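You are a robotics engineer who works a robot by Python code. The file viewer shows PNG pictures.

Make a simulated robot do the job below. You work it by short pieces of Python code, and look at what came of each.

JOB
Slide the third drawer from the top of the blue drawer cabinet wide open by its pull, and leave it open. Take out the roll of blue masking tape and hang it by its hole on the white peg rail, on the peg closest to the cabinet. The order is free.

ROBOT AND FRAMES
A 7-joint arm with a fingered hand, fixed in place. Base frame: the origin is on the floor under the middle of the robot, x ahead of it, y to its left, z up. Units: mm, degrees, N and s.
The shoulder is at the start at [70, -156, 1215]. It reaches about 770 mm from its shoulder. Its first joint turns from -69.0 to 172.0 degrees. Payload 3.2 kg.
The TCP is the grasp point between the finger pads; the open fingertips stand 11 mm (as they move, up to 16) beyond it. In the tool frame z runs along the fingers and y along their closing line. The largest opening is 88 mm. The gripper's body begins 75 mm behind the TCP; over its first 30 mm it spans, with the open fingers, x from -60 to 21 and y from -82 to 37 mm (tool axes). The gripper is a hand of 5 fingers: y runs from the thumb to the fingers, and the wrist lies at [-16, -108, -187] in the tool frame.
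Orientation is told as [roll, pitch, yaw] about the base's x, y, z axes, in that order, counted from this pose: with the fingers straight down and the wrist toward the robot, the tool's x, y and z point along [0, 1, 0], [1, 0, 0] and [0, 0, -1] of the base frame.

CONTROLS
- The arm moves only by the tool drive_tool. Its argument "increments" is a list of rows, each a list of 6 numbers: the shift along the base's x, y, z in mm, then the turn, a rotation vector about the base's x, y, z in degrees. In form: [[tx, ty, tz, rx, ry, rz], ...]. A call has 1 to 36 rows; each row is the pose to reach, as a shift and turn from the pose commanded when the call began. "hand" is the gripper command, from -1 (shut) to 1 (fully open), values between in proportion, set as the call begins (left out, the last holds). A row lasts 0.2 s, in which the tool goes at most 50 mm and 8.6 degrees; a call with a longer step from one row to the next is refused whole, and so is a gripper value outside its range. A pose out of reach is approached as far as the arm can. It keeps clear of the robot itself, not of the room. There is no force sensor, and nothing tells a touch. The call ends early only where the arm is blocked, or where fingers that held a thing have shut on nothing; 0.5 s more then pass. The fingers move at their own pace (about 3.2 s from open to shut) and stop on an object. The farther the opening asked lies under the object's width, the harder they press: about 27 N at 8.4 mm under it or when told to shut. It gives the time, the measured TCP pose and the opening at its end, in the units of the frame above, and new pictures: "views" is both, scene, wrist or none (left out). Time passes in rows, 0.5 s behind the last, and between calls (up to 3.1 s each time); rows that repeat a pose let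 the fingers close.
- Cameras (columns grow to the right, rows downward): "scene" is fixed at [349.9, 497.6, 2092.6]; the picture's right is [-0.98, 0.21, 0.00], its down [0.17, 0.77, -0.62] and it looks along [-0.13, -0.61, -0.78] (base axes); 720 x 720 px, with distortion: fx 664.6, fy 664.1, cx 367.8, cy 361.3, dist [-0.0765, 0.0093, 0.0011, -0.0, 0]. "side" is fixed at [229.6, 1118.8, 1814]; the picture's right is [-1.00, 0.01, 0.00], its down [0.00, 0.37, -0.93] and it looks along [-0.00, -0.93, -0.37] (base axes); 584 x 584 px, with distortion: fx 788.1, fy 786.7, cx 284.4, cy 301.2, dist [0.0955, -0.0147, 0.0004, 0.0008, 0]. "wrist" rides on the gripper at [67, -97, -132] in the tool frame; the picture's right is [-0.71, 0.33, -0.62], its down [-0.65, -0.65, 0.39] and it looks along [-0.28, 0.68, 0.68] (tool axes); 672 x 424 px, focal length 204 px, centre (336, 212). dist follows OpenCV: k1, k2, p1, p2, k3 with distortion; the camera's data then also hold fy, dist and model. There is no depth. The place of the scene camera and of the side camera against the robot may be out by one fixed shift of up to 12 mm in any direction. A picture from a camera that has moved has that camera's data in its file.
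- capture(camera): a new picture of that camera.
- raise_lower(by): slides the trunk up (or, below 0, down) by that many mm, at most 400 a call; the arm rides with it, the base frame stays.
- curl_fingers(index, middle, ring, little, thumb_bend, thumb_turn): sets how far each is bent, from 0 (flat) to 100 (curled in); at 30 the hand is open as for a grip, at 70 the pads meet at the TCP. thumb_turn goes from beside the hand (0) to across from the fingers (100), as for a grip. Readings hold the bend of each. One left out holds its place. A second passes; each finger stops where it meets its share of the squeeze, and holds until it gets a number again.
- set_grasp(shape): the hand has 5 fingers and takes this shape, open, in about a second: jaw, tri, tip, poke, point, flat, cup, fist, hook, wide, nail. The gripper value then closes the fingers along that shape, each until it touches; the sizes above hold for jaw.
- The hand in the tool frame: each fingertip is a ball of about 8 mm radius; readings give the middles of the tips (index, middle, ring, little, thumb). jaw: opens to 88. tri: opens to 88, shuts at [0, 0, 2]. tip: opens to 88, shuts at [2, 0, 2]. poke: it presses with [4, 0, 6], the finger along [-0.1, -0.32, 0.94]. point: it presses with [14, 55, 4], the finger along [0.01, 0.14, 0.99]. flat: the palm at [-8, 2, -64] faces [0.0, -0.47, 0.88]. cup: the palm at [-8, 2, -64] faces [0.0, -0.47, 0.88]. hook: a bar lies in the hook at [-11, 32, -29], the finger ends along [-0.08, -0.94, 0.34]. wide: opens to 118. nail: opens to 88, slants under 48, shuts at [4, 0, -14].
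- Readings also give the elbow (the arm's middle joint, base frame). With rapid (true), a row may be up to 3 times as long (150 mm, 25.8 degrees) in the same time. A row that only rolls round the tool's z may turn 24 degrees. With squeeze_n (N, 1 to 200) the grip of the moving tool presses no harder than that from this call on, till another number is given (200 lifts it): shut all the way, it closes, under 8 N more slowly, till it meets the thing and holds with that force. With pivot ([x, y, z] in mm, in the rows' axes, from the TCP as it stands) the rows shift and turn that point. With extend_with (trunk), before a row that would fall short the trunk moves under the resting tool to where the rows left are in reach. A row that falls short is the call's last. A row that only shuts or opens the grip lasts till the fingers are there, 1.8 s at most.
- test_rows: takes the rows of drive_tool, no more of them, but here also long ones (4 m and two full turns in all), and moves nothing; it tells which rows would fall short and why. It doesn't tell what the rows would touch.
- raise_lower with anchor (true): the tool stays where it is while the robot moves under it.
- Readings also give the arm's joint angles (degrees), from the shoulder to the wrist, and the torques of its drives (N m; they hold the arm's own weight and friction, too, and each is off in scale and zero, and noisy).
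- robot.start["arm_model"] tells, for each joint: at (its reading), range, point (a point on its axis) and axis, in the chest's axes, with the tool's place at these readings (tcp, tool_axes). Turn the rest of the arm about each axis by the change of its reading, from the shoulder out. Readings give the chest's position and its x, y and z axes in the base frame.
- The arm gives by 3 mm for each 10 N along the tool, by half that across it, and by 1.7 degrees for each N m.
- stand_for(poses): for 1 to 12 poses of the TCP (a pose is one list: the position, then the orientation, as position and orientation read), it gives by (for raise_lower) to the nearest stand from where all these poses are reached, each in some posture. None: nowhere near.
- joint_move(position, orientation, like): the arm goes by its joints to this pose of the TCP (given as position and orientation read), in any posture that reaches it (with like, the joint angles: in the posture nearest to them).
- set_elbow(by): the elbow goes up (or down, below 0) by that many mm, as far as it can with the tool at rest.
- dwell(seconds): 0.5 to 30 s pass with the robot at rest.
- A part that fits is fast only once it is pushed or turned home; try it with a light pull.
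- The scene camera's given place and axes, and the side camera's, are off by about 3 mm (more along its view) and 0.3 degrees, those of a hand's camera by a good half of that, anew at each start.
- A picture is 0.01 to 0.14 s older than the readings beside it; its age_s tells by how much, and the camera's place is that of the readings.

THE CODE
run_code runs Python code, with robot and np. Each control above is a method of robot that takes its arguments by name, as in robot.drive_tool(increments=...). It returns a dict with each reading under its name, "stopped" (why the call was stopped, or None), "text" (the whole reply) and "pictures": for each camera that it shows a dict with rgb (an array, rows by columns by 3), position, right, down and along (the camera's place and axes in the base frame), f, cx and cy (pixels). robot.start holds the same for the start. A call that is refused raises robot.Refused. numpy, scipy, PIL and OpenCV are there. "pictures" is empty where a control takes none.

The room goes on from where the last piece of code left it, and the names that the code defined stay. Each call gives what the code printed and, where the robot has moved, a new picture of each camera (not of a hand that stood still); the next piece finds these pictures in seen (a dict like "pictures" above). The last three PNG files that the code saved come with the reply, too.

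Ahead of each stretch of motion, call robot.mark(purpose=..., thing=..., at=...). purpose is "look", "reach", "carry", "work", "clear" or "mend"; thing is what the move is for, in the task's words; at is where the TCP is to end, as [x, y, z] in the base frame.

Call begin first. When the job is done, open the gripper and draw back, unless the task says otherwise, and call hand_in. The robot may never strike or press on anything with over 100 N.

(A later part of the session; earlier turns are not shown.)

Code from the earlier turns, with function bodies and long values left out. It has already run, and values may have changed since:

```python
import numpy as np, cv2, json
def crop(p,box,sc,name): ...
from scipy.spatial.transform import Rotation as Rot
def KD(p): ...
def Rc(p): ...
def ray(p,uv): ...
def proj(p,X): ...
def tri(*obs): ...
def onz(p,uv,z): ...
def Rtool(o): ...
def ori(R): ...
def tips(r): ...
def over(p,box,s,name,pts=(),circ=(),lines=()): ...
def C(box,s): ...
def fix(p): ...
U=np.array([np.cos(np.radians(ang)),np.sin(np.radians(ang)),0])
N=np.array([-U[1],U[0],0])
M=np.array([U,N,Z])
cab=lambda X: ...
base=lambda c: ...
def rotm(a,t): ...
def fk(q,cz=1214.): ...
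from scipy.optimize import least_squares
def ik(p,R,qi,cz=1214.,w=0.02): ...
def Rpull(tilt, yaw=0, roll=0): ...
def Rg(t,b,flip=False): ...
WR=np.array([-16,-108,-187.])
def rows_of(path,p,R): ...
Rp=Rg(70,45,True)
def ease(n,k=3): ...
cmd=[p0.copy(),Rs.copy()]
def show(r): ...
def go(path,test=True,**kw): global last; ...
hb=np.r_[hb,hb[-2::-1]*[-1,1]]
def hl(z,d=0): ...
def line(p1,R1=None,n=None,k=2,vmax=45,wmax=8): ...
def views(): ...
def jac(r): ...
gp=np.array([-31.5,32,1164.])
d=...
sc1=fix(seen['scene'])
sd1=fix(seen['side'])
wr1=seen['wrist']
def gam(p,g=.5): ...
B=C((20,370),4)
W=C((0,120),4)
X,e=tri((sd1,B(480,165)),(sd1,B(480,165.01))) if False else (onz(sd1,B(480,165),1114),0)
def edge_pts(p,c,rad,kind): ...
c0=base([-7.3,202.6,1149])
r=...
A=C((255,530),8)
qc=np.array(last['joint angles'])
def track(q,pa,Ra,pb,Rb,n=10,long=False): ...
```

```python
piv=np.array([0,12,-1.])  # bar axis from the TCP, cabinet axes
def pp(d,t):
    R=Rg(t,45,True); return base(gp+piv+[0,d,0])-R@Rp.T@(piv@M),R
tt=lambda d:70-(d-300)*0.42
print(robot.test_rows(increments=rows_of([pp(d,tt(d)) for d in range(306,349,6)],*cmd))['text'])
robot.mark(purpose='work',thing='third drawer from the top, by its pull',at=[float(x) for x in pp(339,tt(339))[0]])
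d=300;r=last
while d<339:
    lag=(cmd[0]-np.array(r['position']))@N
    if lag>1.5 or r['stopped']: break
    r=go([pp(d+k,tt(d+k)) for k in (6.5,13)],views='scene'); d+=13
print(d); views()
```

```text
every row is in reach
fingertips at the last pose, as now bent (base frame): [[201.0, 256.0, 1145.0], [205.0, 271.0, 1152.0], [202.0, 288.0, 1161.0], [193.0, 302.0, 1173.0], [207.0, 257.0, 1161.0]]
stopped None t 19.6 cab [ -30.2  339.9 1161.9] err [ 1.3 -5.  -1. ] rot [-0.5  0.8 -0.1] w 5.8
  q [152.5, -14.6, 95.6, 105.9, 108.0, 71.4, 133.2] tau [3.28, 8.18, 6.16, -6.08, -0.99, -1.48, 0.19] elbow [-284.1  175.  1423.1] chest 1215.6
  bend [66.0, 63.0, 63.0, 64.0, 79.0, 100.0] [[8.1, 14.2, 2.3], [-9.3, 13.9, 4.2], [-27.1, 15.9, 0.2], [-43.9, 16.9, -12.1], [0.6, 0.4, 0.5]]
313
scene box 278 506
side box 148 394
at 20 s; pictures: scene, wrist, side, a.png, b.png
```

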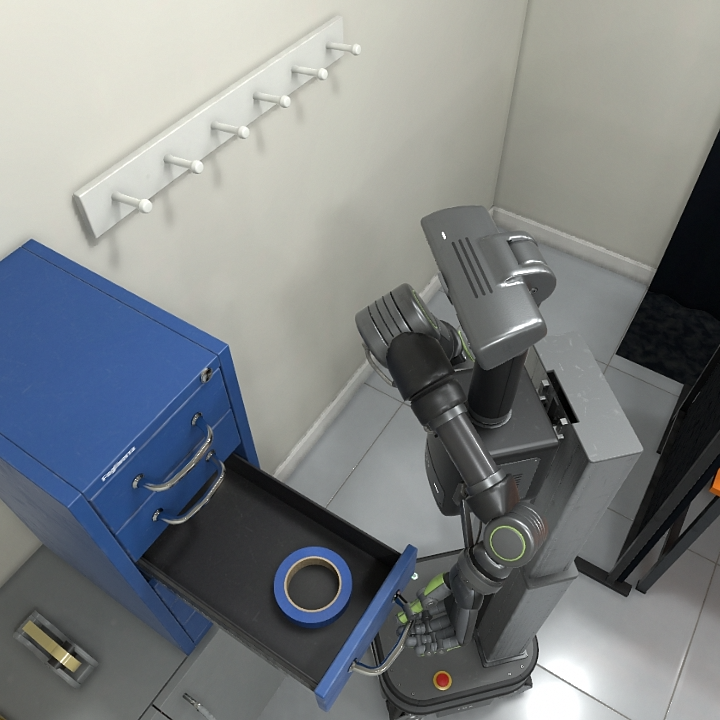

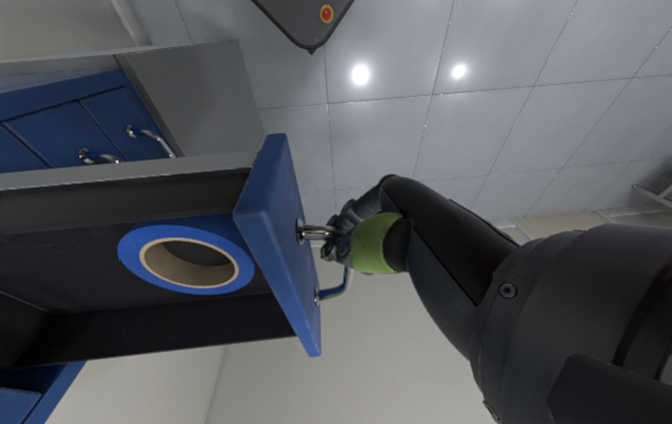

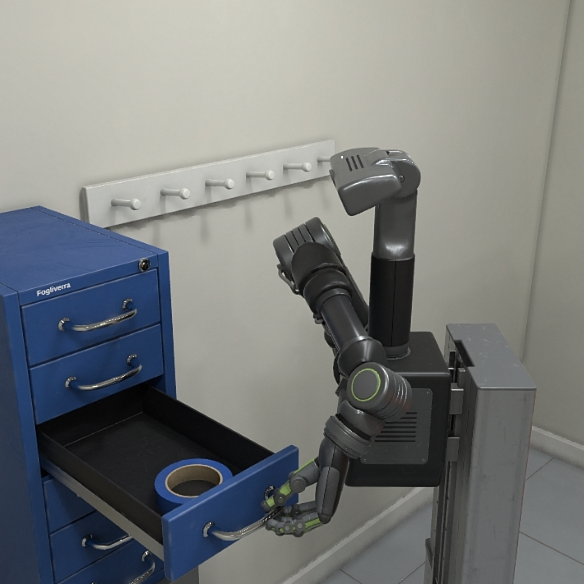

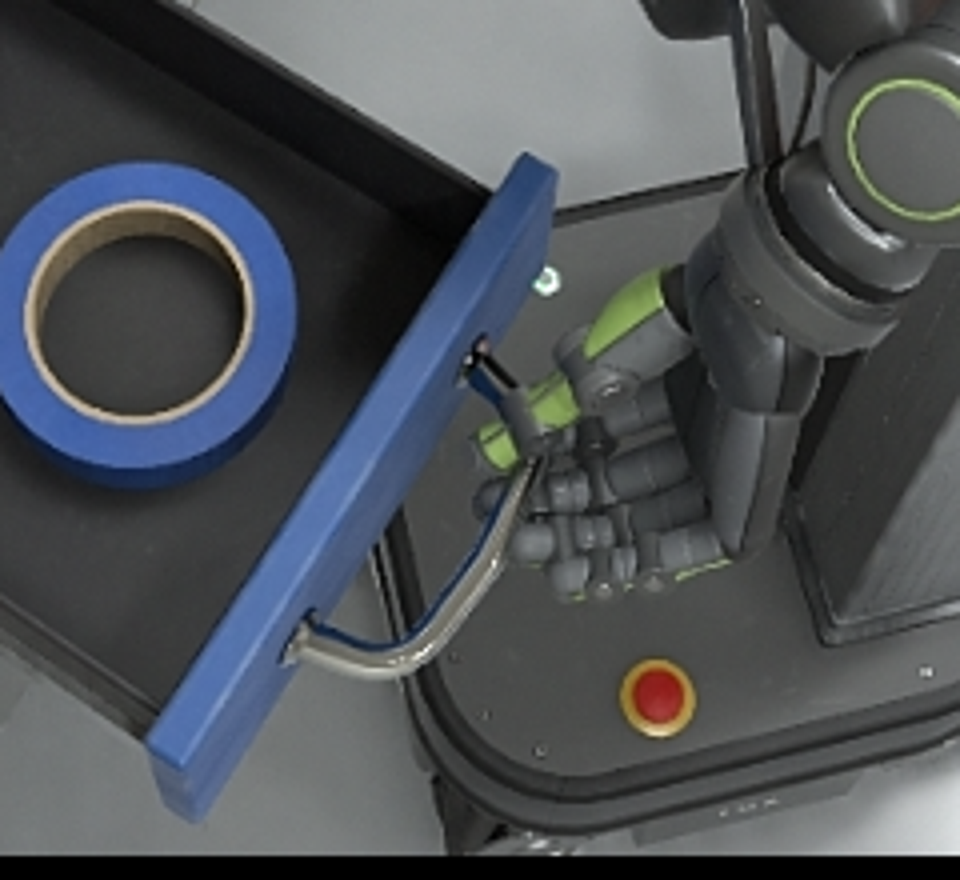

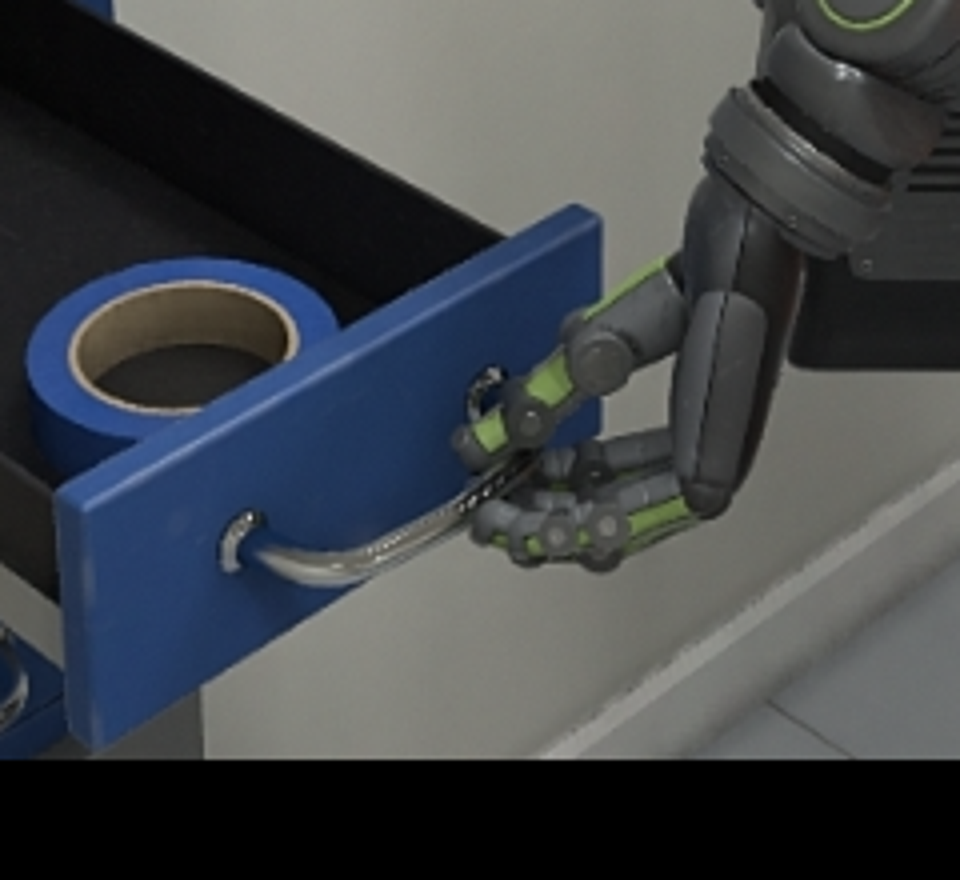

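```python
def ringfit(pics,c,z):
    for nm,p in pics:
        for rad,kind in ((41.3,'in'),(56.2,'out')):
            P=np.array([cab(onz(p,q,z))[:2] for q in edge_pts(p,base([*c,z]),rad,kind)])
            if len(P)<8: continue
            r=least_squares(lambda x:np.linalg.norm(P-x[:2],axis=1)-x[2],[*c,rad],loss='cauchy',f_scale=.7);print(nm,z,kind,r.x,len(P))
ringfit((('scene',fix(seen['scene'])),('side',fix(seen['side'])),('wrist',seen['wrist'])),(-7.5,208),1150.5)
def handpts(w):
    ty=w/2+8; caps=[]
    def ch(pts,r):
        for a,b in zip(pts[:-1],pts[1:]):
            for s in np.linspace(0,1,6): caps.append([*(np.array(a)*(1-s)+np.array(b)*s),r])
    ch([(11,29,-70),(9,ty,2)],9);ch([(-10,31,-68),(-10,28+.48*ty,-24),(-10,ty,4)],9)
    ch([(-31,29,-72),(-30,26+.48*ty,-29),(-28.7,ty,0)],9);ch([(-51,24,-77),(-47,20+.5*ty,-40),(-44,ty,-13)],9)
    ch([(0,-ty-1,3),(0,-ty-2,-13),(0,-20-.45*ty,-42)],9.5);ch([(0,-20-.45*ty,-44),(0,-38,-80)],15)
    for x in (6,-20,-46): ch([(x,22,-78),(x,-50,-120)],15)
    caps+=[[-16,-75,-143,44],[-16,-108,-187,52],[70,-103,-138,24]]
    return np.array(caps,float)
def dbox(P,lo,hi):
    q=np.maximum(np.array(lo)-P,P-np.array(hi)); return np.linalg.norm(np.maximum(q,0),axis=1)+np.minimum(q.max(1),0)
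hbd=np.concatenate([np.linspace(a,b,5) for a,b in zip(hb[:-1],hb[1:])])
DO=316
def clear(p,R,H,skip=()):
    P=cab(p+H[:,:3]@R.T);r=H[:,3];D={}
    D['front']=dbox(P,(-116,DO-15,1107),(119,DO+1,1207));D['wallR']=dbox(P,(-103,-50,1115),(-97,DO,1185));D['wallL']=dbox(P,(99,-50,1115),(105,DO,1185))
    D['floor']=dbox(P,(-103,-50,1110),(105,DO,1126));D['cab']=dbox(P,(-143,-410,790),(141,1,1420))
    for nm,z,dn in (('h1',1353,1),('h2',1257,1),('h3',1162,DO)):
        Q=np.c_[hbd+[0,dn],np.full(len(hbd),z)];D[nm]=np.linalg.norm(P[:,None]-Q,axis=2).min(1)-5.5
    rr=np.linalg.norm(P[:,:2]-TC,axis=1);D['tape']=dbox(np.c_[rr,P[:,2]],(38,1125),(56.3,1151))
    return {k:float((v-r).min()) for k,v in D.items() if k not in skip}
TC=np.array([-7.5,208.5])
from scipy.interpolate import PchipInterpolator
def curve(keys,n=None,k=3,vmax=40,wmax=7.5,wts=None):
    P=[cmd[0]]+[a for a,b in keys];V=np.radians(np.array([[0,0,0]]+[r[3:] for r in rows_of(keys,*cmd)]));P=np.array(P)
    L=np.maximum(np.linalg.norm(np.diff(P,axis=0),axis=1)/vmax,np.degrees(np.linalg.norm(np.diff(V,axis=0),axis=1))/wmax)
    if wts is not None: L=L*np.array(wts)
    s=np.r_[0,np.cumsum(L)]; f=PchipInterpolator(s,np.c_[cab(P),V])
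    n=n or int(np.ceil(s[-1]))+k
    return [(base(x[:3]),Rot.from_rotvec(x[3:]).as_matrix()@cmd[1]) for x in f(ease(n,k)*s[-1])]
def report(path,H,skip=()):
    q=np.array(last['joint angles']);pl,Rl=cmd
    for a,b in path:
        c=clear(a,b,H,skip);k=min(c,key=c.get);q,e=ik(a,b,q,last['chest position'][2])
        print(cab(a),'step',round(np.linalg.norm(a-pl)),round(np.degrees(Rot.from_matrix(b@Rl.T).magnitude()),1),k,round(c[k]),q.round(),round(e,1));pl,Rl=a,b
    print(robot.test_rows(increments=rows_of(path,*cmd))['text'].split('\n')[0])
H=handpts(36)
for yaw in (135,145,150,155,160,170):
    R=Rpull(0,yaw);p=base([*TC,1141])+47*R[:,1];print(yaw,{k:round(v) for k,v in clear(p,R,H).items()})
Rk=Rpull(0,150);pk=base([*TC,1141])+47*Rk[:,1]
keys=[(base([-62,366,1172]),Rg(52,42,True)),(base([-58,358,1228]),Rg(40,36,True)),(base([-25,305,1250]),Rpull(0,165)@rotm(np.array([1.,0,0]),0)@Rg(0,0,True).T@Rg(18,18,True)),(pk+[0,0,62],Rk)]
path=curve(keys,wts=(1.6,1.2,1,1));report(path,H)
```

```text
scene 1150.5 in [ -8.2 208.8  41.4] 60
scene 1150.5 out [ -8.1 208.8  56.3] 52
side 1150.5 in [ -5.4 210.7  41.2] 59
side 1150.5 out [ -5.6 210.9  55.9] 28
wrist 1150.5 in [-10.9 208.6  40.6] 60
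wrist 1150.5 out [-10.9 209.   55.4] 45
135 {'front': 22, 'wallR': 70, 'wallL': 8, 'floor': 2, 'cab': 101, 'h1': 59, 'h2': 77, 'h3': 37, 'tape': 8}
145 {'front': 15, 'wallR': 70, 'wallL': 13, 'floor': 2, 'cab': 96, 'h1': 54, 'h2': 72, 'h3': 27, 'tape': 8}
150 {'front': 13, 'wallR': 70, 'wallL': 17, 'floor': 2, 'cab': 95, 'h1': 52, 'h2': 71, 'h3': 24, 'tape': 8}
155 {'front': 8, 'wallR': 70, 'wallL': 21, 'floor': 2, 'cab': 93, 'h1': 51, 'h2': 70, 'h3': 22, 'tape': 8}
160 {'front': 5, 'wallR': 70, 'wallL': 26, 'floor': 2, 'cab': 93, 'h1': 50, 'h2': 69, 'h3': 23, 'tape': 8}
170 {'front': -1, 'wallR': 71, 'wallL': 37, 'floor': 2, 'cab': 93, 'h1': 50, 'h2': 69, 'h3': 20, 'tape': 8}
[ -37.   349.1 1163. ] step 7 1.3 h3 8 [153. -14.  97. 108. 108.  70. 136.] 0.0
[ -46.9  356.2 1164. ] step 12 2.7 h3 10 [153. -12.  98. 109. 109.  70. 138.] 0.0
[ -57.9  363.4 1167.2] step 14 4.4 h3 12 [152. -10. 100. 110. 110.  69. 140.] 0.0
[ -62.   366.  1172.1] step 7 4.7 h3 17 [150.  -8. 101. 111. 112.  68. 142.] 0.0
[ -61.   364.  1194.3] step 22 5.5 front 18 [147.  -5. 102. 109. 115.  69. 140.] 0.0
[ -58.8  359.6 1223.5] step 30 6.0 front 29 [145.  -2. 104. 105. 119.  72. 137.] 0.0
[ -55.7  353.9 1233.1] step 12 6.0 front 33 [142.  -0. 104. 103. 121.  72. 137.] 0.0
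[ -50.7  345.4 1239.5] step 12 6.6 front 35 [140.   1. 103. 100. 123.  73. 139.] 0.0
[ -44.2  334.8 1244.5] step 13 7.1 front 34 [138.   2. 102.  98. 125.  74. 140.] 0.0
[ -36.8  323.1 1247.9] step 14 7.3 front 29 [137.   3. 101.  95. 127.  74. 142.] 0.0
[ -29.1  311.1 1249.7] step 14 7.2 front 25 [134.   4. 100.  92. 129.  75. 144.] 0.0
[ -21.4  299.6 1249.3] step 14 6.9 front 23 [132.   6.  98.  90. 131.  74. 146.] 0.0
[ -13.   287.8 1243.7] step 16 6.9 front 19 [129.   7.  97.  90. 132.  73. 147.] 0.0
[  -4.   275.4 1233.4] step 19 6.9 front 11 [126.   9.  95.  89. 133.  71. 148.] 0.0
[   5.8  262.5 1219.4] step 21 6.9 front 5 [122.  12.  94.  89. 134.  69. 149.] 0.0
[  12.5  253.7 1208.7] step 15 4.6 front 11 [119.  13.  93.  89. 134.  67. 150.] 0.0
[  16.   249.2 1203. ] step 8 2.3 front 16 [118.  14.  92.  89. 135.  66. 150.] 0.0
every row is in reach
at 20 s; pictures: scene, wrist, side
```

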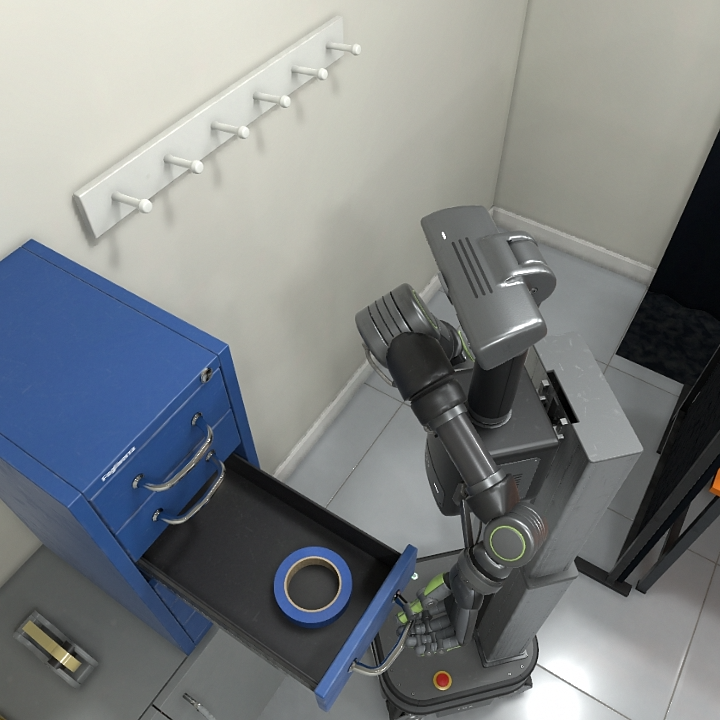

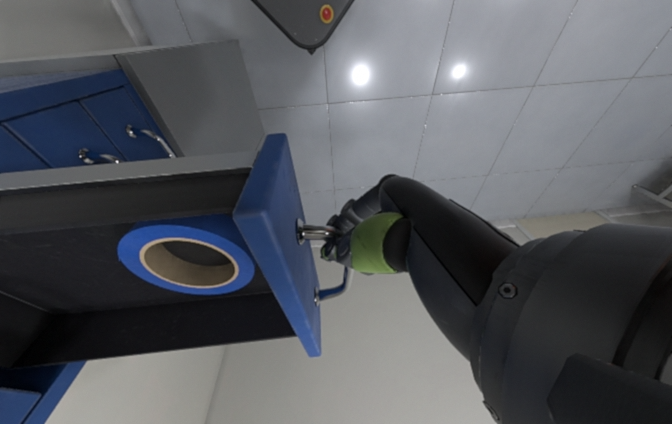

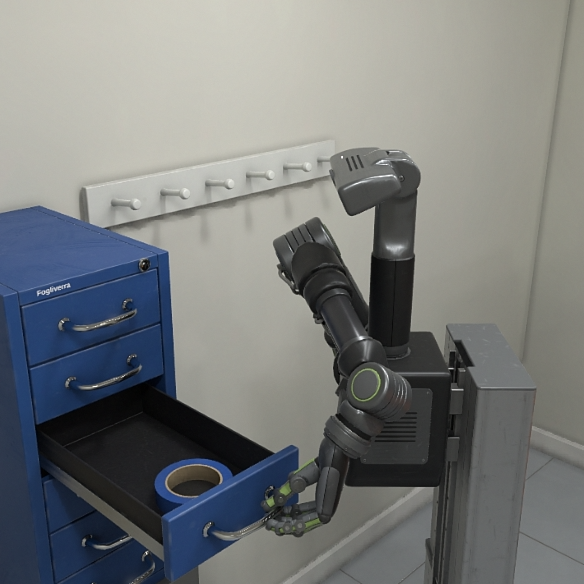

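```python
TC=np.array([-8,209.])
Rk=Rpull(0,147);pk=base([*TC,1141])+47*Rk[:,1]
robot.mark(purpose='clear',thing='pull of the third drawer',at=[float(x) for x in base([-62,366,1172])])
go([(cmd[0]-3*N,cmd[1])],hand=-0.18)
if last['grip_width']<28: go([(cmd[0],cmd[1])],hand=-0.18)
assert last['grip_width']>26
keys=[(base([-62,366,1172]),Rg(52,42,True)),(base([-58,358,1228]),Rg(40,36,True)),(base([-25,305,1254]),Rpull(0,165)@Rg(0,0,True).T@Rg(18,18,True)),(base([11,254,1236]),Rpull(0,150)@Rg(0,0,True).T@Rg(3,3,True)),(pk+[0,0,45],Rk)]
path=curve(keys,wts=(1.5,1.1,1,1,2.5));report(path,H)
assert min(min(clear(a,b,H).values()) for a,b in path[2:])>9
robot.mark(purpose='reach',thing='roll of blue masking tape',at=[float(x) for x in pk])
go(path);views()
```

```text
stopped None t 20.3 cab [ -30.1  343.4 1164.7] err [1.4 1.5 1.8] rot [-0.3  0.3 -0. ] w 12.7
  q [152.5, -13.9, 95.5, 106.7, 107.6, 70.8, 133.9] tau [4.19, 8.75, 3.99, -4.99, -0.88, -0.17, -0.01] elbow [-285.4  173.8 1426. ] chest 1214.9
  bend [64.0, 59.0, 61.0, 62.0, 68.0, 100.0] [[8.2, 15.9, 2.4], [-8.8, 18.9, 5.3], [-27.1, 19.0, -0.2], [-43.6, 19.0, -12.5], [-0.2, -3.7, 0.6]]
stopped None t 22.0 cab [ -31.3  342.9 1163.6] err [0.2 1.  0.7] rot [0.1 0.1 0.2] w 39.4
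  q [152.5, -13.6, 95.5, 107.1, 107.4, 70.5, 134.1] tau [3.13, 8.45, 2.66, -4.77, -0.69, 0.17, -0.06] elbow [-282.1  171.1 1423.2] chest 1214.9
  bend [55.0, 53.0, 54.0, 54.0, 52.0, 100.0] [[9.2, 24.7, 2.9], [-9.5, 25.6, 2.9], [-26.3, 25.7, 0.0], [-44.1, 27.4, -11.7], [-0.5, -26.9, 1.9]]
[ -37.2  346.8 1163. ] step 8 1.3 front 6 [153. -13.  96. 108. 108.  70. 136.] 0.0
[ -47.5  355.1 1164.1] step 13 2.8 h3 10 [152. -12.  98. 109. 109.  70. 138.] 0.0
[ -58.5  363.5 1167.5] step 14 4.6 h3 13 [152. -10. 100. 110. 110.  69. 140.] 0.0
[ -62.   366.  1173.2] step 7 5.0 h3 18 [150.  -8. 101. 111. 112.  68. 141.] 0.0
[ -60.6  363.2 1200.4] step 27 6.0 front 19 [147.  -4. 102. 108. 116.  70. 139.] 0.0
[ -58.2  358.3 1227.4] step 28 6.4 front 31 [144.  -1. 104. 104. 119.  72. 137.] 0.0
[ -54.6  351.9 1235.9] step 11 6.1 front 35 [142.   0. 104. 102. 122.  73. 137.] 0.0
[ -49.3  343.1 1242.9] step 12 6.6 front 38 [140.   1. 103.  99. 124.  74. 139.] 0.0
[ -42.8  332.6 1248.3] step 14 6.9 front 35 [138.   2. 102.  96. 126.  74. 140.] 0.0
[ -35.5  321.1 1252. ] step 14 7.1 front 31 [136.   3. 101.  93. 128.  75. 142.] 0.0
[ -27.9  309.5 1253.8] step 14 7.0 front 28 [134.   4. 100.  91. 130.  75. 144.] 0.0
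[ -19.9  297.3 1253.4] step 15 7.1 front 27 [132.   6.  98.  89. 131.  75. 146.] 0.0
[  -9.5  282.  1250.4] step 19 8.1 front 26 [129.   8.  97.  88. 133.  74. 148.] 0.0
[   1.   267.  1245.4] step 19 7.7 front 24 [126.  10.  95.  86. 134.  73. 150.] 0.0
[   8.9  256.4 1239.2] step 15 5.7 front 24 [124.  11.  94.  86. 135.  71. 151.] 0.0
[  12.6  252.6 1231.6] step 9 2.8 front 21 [122.  12.  94.  86. 135.  69. 152.] 0.0
[  15.1  250.4 1219.6] step 12 2.0 front 17 [120.  13.  93.  88. 135.  67. 152.] 0.0
[  16.9  248.9 1204. ] step 16 1.4 front 16 [119.  14.  91.  90. 134.  65. 153.] 0.0
[  17.5  248.5 1192.2] step 12 0.5 front 16 [118.  15.  90.  91. 133.  63. 153.] 0.0
[  17.6  248.4 1186. ] step 6 0.1 front 15 [117.  15.  90.  92. 133.  62. 153.] 0.0
every row is in reach
stopped None t 27.1 cab [  16.8  250.4 1188.3] err [-0.8  2.   2.3] rot [ 0.2 -0.1  0.1] w 39.1
  q [118.1, 14.7, 89.8, 92.0, 133.4, 62.0, 153.0] tau [11.28, 2.49, 6.11, -2.4, 0.41, -0.66, 0.03] elbow [-292.7    8.4 1332.7] chest 1215.3
  bend [55.0, 53.0, 54.0, 54.0, 52.0, 100.0] [[9.2, 24.7, 2.9], [-9.5, 25.6, 2.9], [-26.3, 25.7, 0.0], [-44.1, 27.4, -11.7], [-0.5, -26.9, 1.9]]
scene box 205 494
side box 78 365
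at 27 s; pictures: scene, wrist, side, a.png, b.png
```

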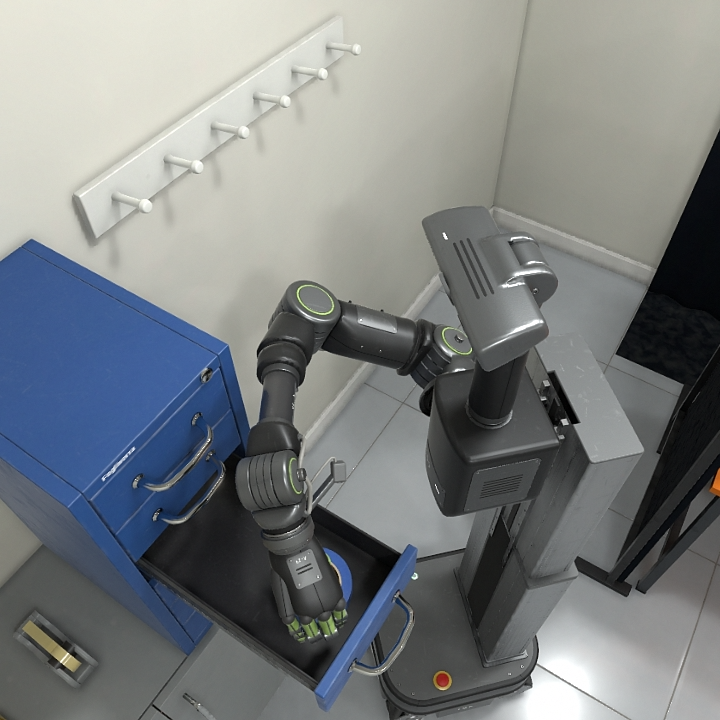

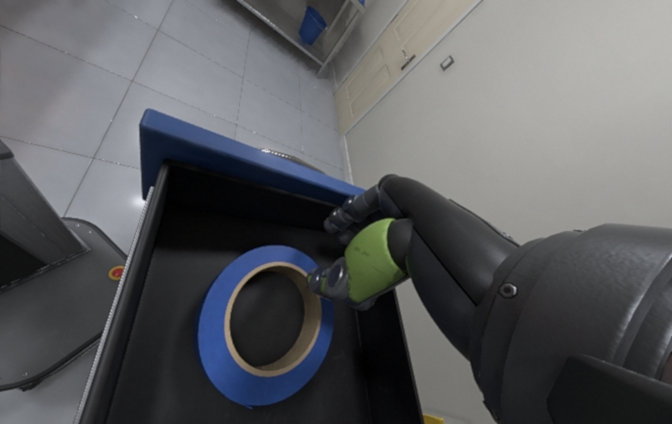

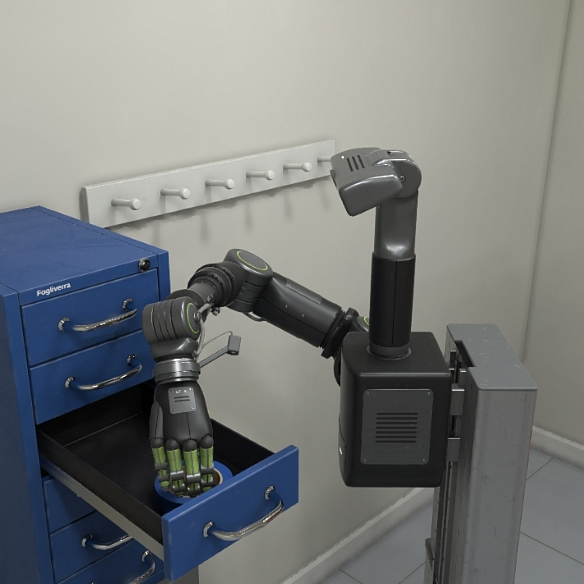

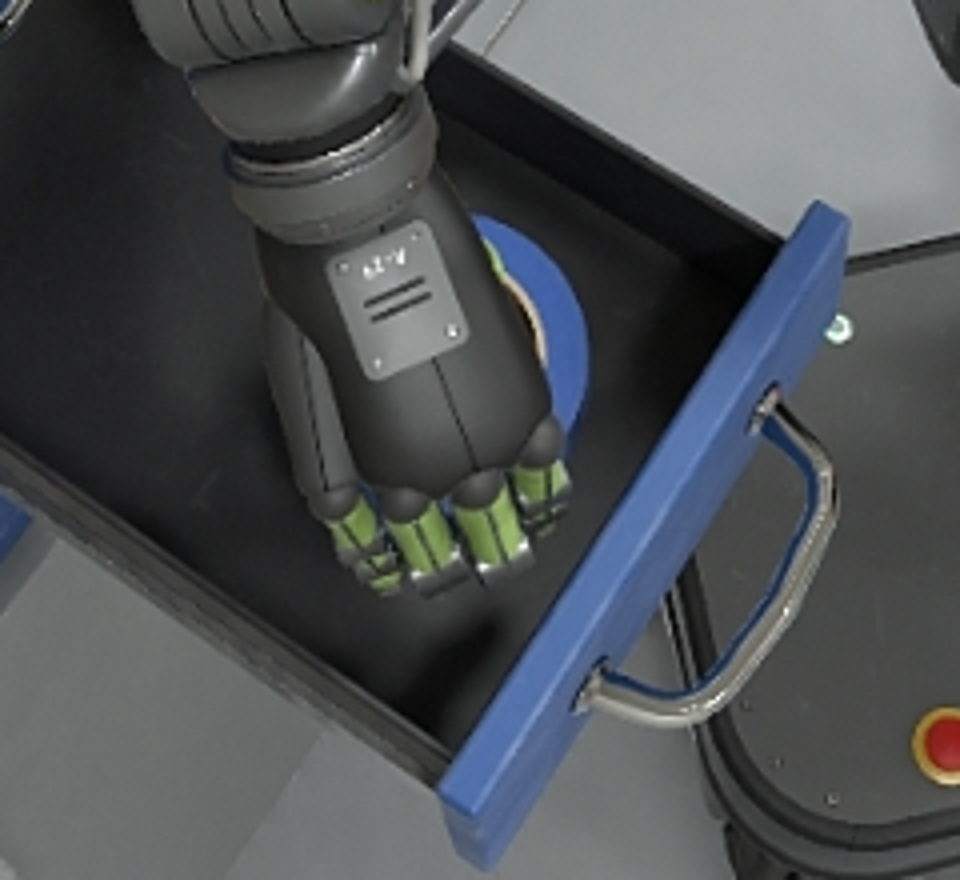

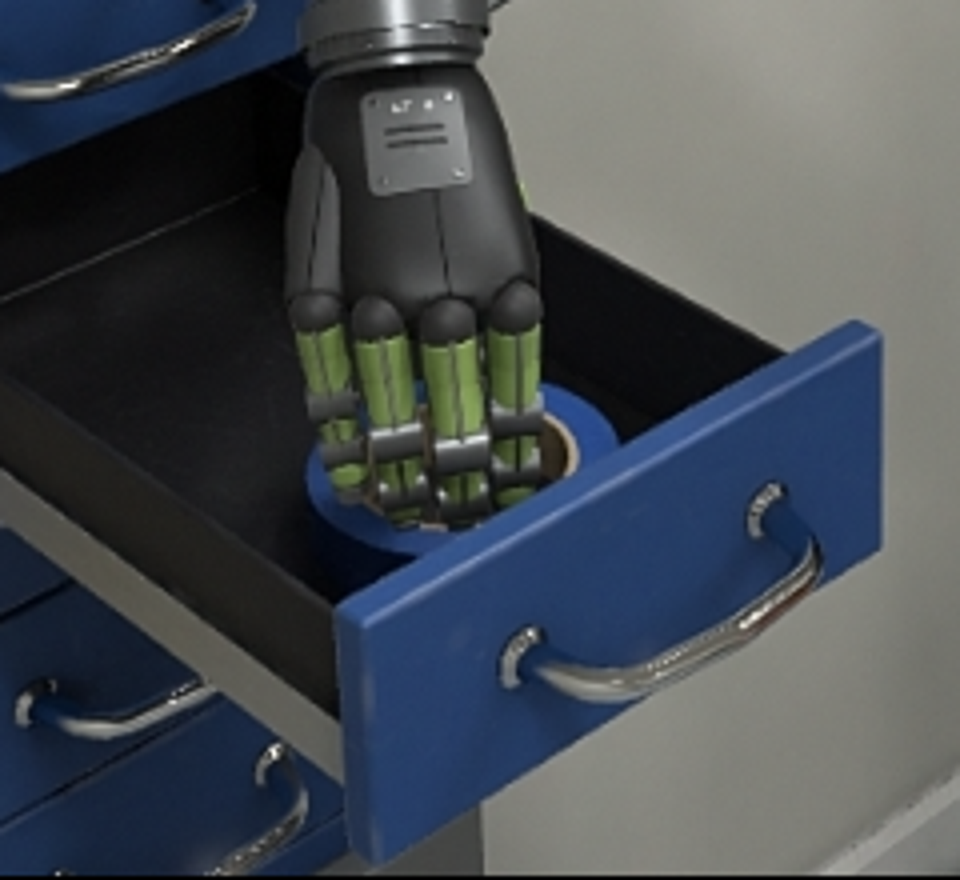

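```python
wr2=seen['wrist']
for z in (1148,1150,1152,1154): ringfit((('wrist',wr2),),(-8,209),z)
def circ(c,r,R=None):
    a=np.radians(np.arange(0,361,10)); e1,e2=(U,N) if R is None else (R[:,0],R[:,1]); return c+r*(np.cos(a)[:,None]*e1+np.sin(a)[:,None]*e2)
over(gam(wr2,.6),(180,220,380,424),5,'c.png',lines=[circ(base([*TC,1151]),38),circ(base([*TC,1151]),56.2),circ(base([*TC,1126]),38)])
print(cab(wr2['position']))
```

```text
wrist 1148 in [-10.7 208.   41.3] 53
wrist 1148 out [-10.6 208.1  56.6] 49
wrist 1150 in [-11.7 208.   40.8] 53
wrist 1150 out [-11.6 208.1  55.9] 49
wrist 1152 in [-12.6 208.   40.4] 53
wrist 1152 out [-12.5 208.   55.3] 49
wrist 1154 in [-13.5 207.9  39.9] 53
wrist 1154 out [-13.5 208.2  54.6] 49
[ -91.9  206.8 1321.2]
at 27 s; pictures: c.png
```

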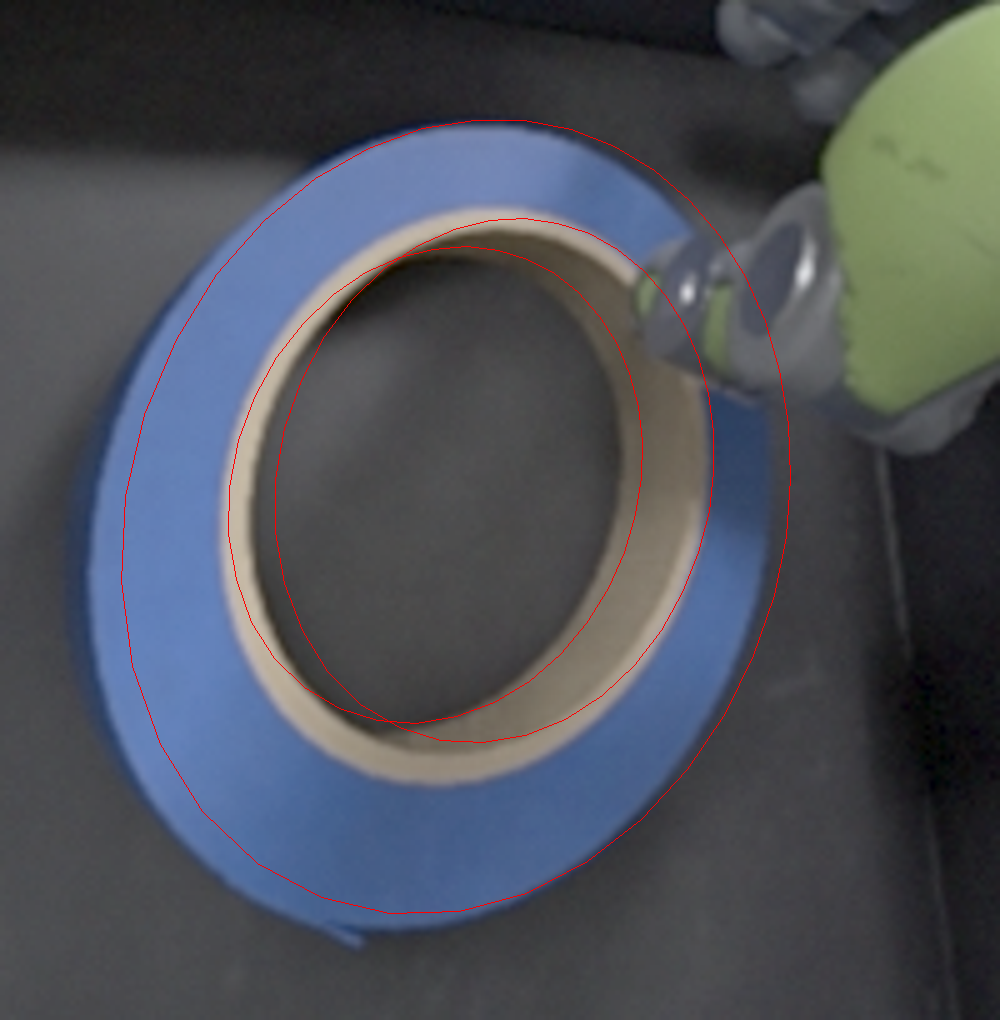

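```python
TC=np.array([-10.8,208.3]);pk=base([*TC,1140.5])+47*Rk[:,1]
go(line(pk,n=5))
go([(cmd[0],cmd[1])],hand=-1)
views()
```

```text
stopped None t 28.6 cab [  15.1  249.5 1141.7] err [0.3 1.8 1.2] rot [ 0.2 -0.2  0.1] w 39.1
  q [115.0, 16.4, 85.7, 97.5, 130.0, 55.8, 152.8] tau [10.57, 2.55, 6.23, -2.39, 0.3, -0.67, -0.05] elbow [-292.3   -3.8 1318.9] chest 1215.3
  bend [55.0, 53.0, 54.0, 54.0, 52.0, 100.0] [[9.2, 24.7, 2.9], [-9.5, 25.6, 2.9], [-26.3, 25.7, 0.0], [-44.1, 27.4, -11.7], [-0.5, -26.9, 1.9]]
stopped None t 31.0 cab [  15.1  249.3 1141.8] err [0.3 1.6 1.3] rot [ 0.2 -0.1  0. ] w 7.2
  q [115.0, 16.4, 85.7, 97.5, 130.0, 55.9, 152.8] tau [10.72, 1.32, 6.31, -2.96, 0.43, -0.62, -0.08] elbow [-292.3   -3.8 1318.9] chest 1215.3
  bend [68.0, 67.0, 70.0, 55.0, 64.0, 100.0] [[10.9, 11.4, 2.0], [-9.4, 10.0, 3.7], [-28.1, 6.5, -0.2], [-45.1, 25.6, -12.3], [-1.3, -14.7, 1.9]]
scene box 206 503
side box 79 392
at 31 s; pictures: scene, wrist, side, a.png, b.png
```

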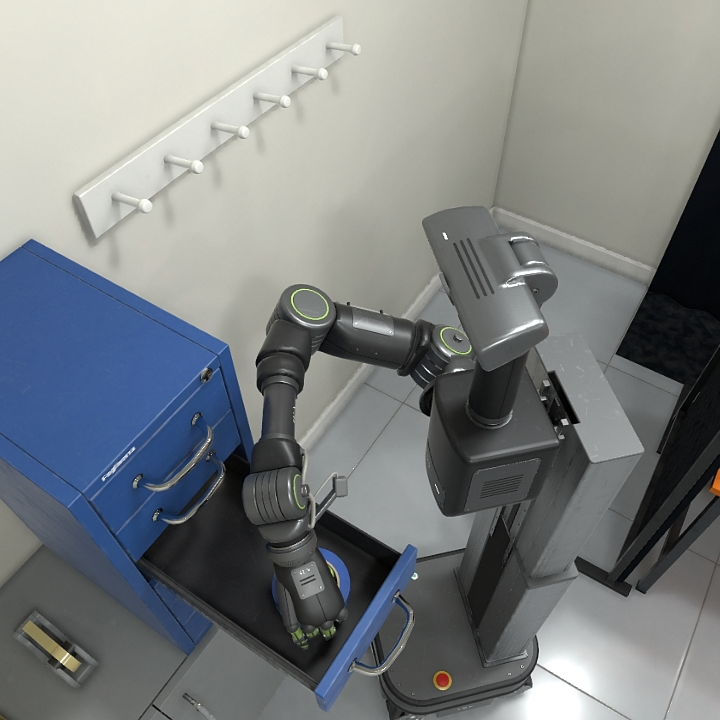

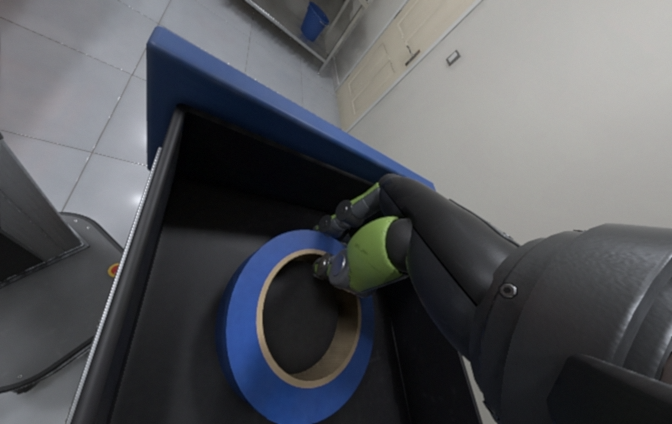

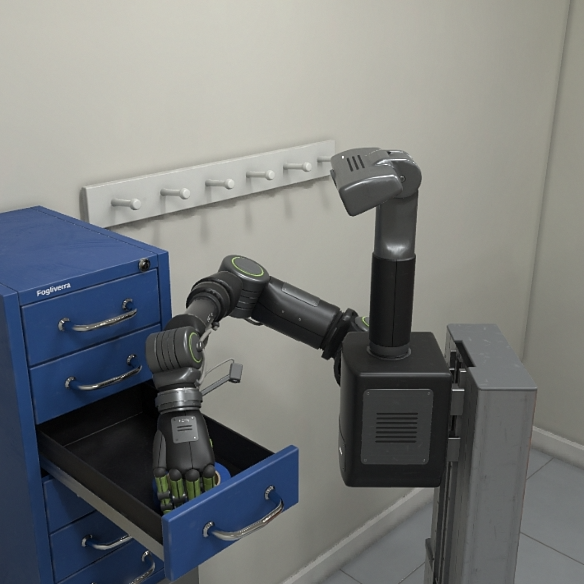

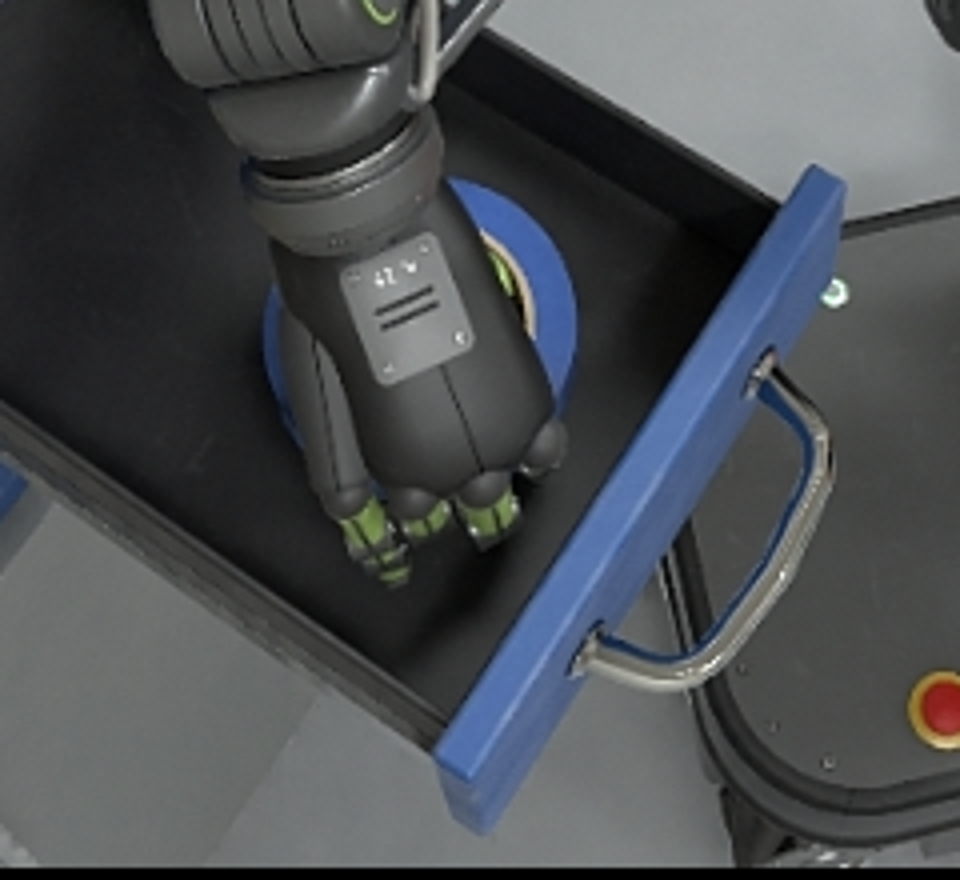

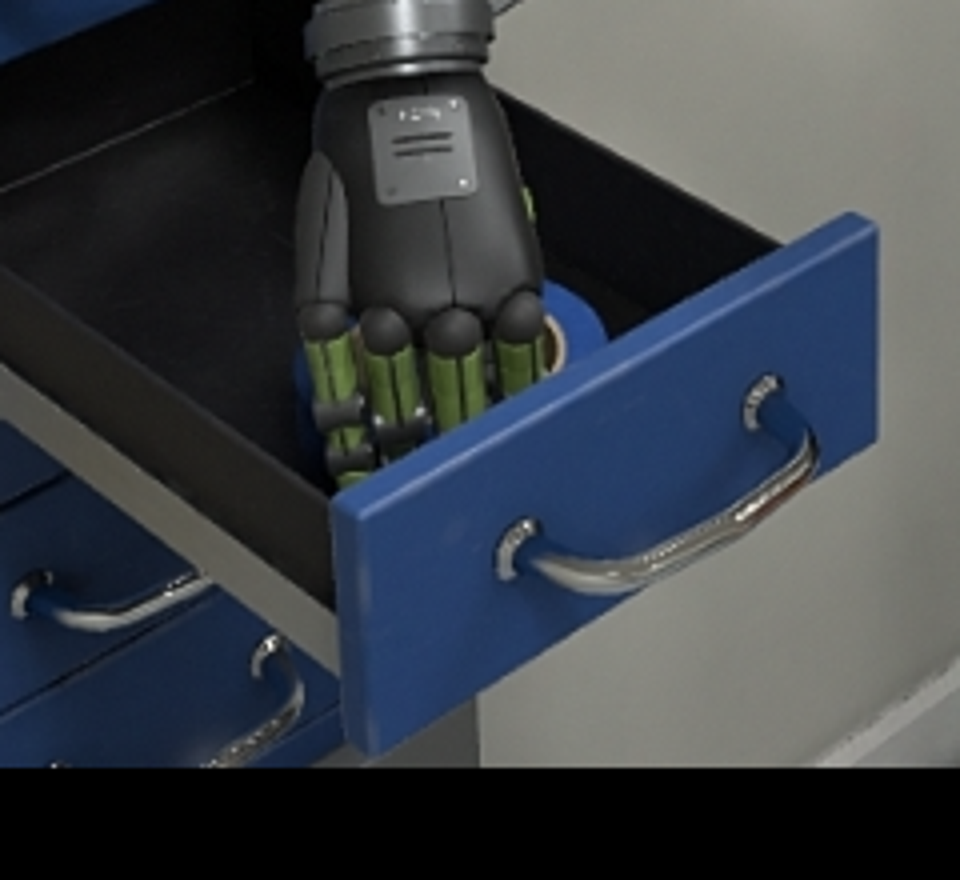

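```python
r=robot.capture(camera='wrist');print(r['text']);wr3=r['pictures']['wrist']
T=tips(last)
over(gam(wr3,.6),(200,190,410,424),5,'c.png',circ=[(t,8) for t in T])
crop(gam(wr3,.6),(280,190,390,310),9,'b.png')
from scipy.ndimage import map_coordinates as mc
def edges(p,c,R,rad,kind,span=7):
    im=p['rgb'].astype(float);out=[];bl=(im[...,2]-im[...,0])
    for a in np.radians(np.arange(0,360,5)):
        dv=np.cos(a)*R[:,0]+np.sin(a)*R[:,1]; rr=np.linspace(rad-span,rad+span,57); uv=proj(p,c+rr[:,None]*dv)
        s=mc(bl,uv.T[::-1],order=1); g=np.gradient(s)*(1 if kind=='in' else -1)*7/span; i=g.argmax()
        if g[i]>3 and 1<i<55 and (kind=='out' or s[max(i-8,0)]<-8): out.append(uv[i])
    return np.array(out)
def ringpose(pics,c,R):
    for it in range(4):
        E=[(p,rad,np.array([ray(p,q)[1] for q in edges(p,c,R,rad,k,7 if it<2 else 4)])) for p in pics for rad,k in ((41.1,'in'),(56.1,'out'))]
        E=[e for e in E if len(e[2])>4]
        def f(x):
            nn=rotm(R[:,0],x[3]/50)@rotm(R[:,1],x[4]/50)@R[:,2];cc=c+x[:3];o=[]
            for p,rad,D in E:
                t=((cc-p['position'])@nn)/(D@nn);o.append(np.linalg.norm(p['position']+D*t[:,None]-cc,axis=1)-rad)
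            return np.concatenate(o)
        s=least_squares(f,np.zeros(5),loss='cauchy',f_scale=.7);c=c+s.x[:3];R=rotm(R[:,0],s.x[3]/50)@rotm(R[:,1],s.x[4]/50)@R
    print('fit med',np.median(abs(s.fun)).round(2),[len(e[2]) for e in E]);return c,R
Rt=Rtool(last['orientation']);pt=np.array(last['position'])
for z0 in (-9,-15):
    c,R=ringpose([wr3],pt+Rt@[0,-49,z0],Rt);print(Rt.T@(c-pt),Rt.T@R[:,2]*57.3,cab(c))
```

```text
taken
fit med 0.14 [54, 50]
[ -4.2 -49.7  -5.9] [ 0.1 -0.3 57.3] [  -8.5  205.3 1147.5]
fit med 0.14 [54, 50]
[ -4.2 -49.7  -5.9] [ 0.1 -0.4 57.3] [  -8.5  205.3 1147.5]
at 31 s; pictures: c.png, b.png
```

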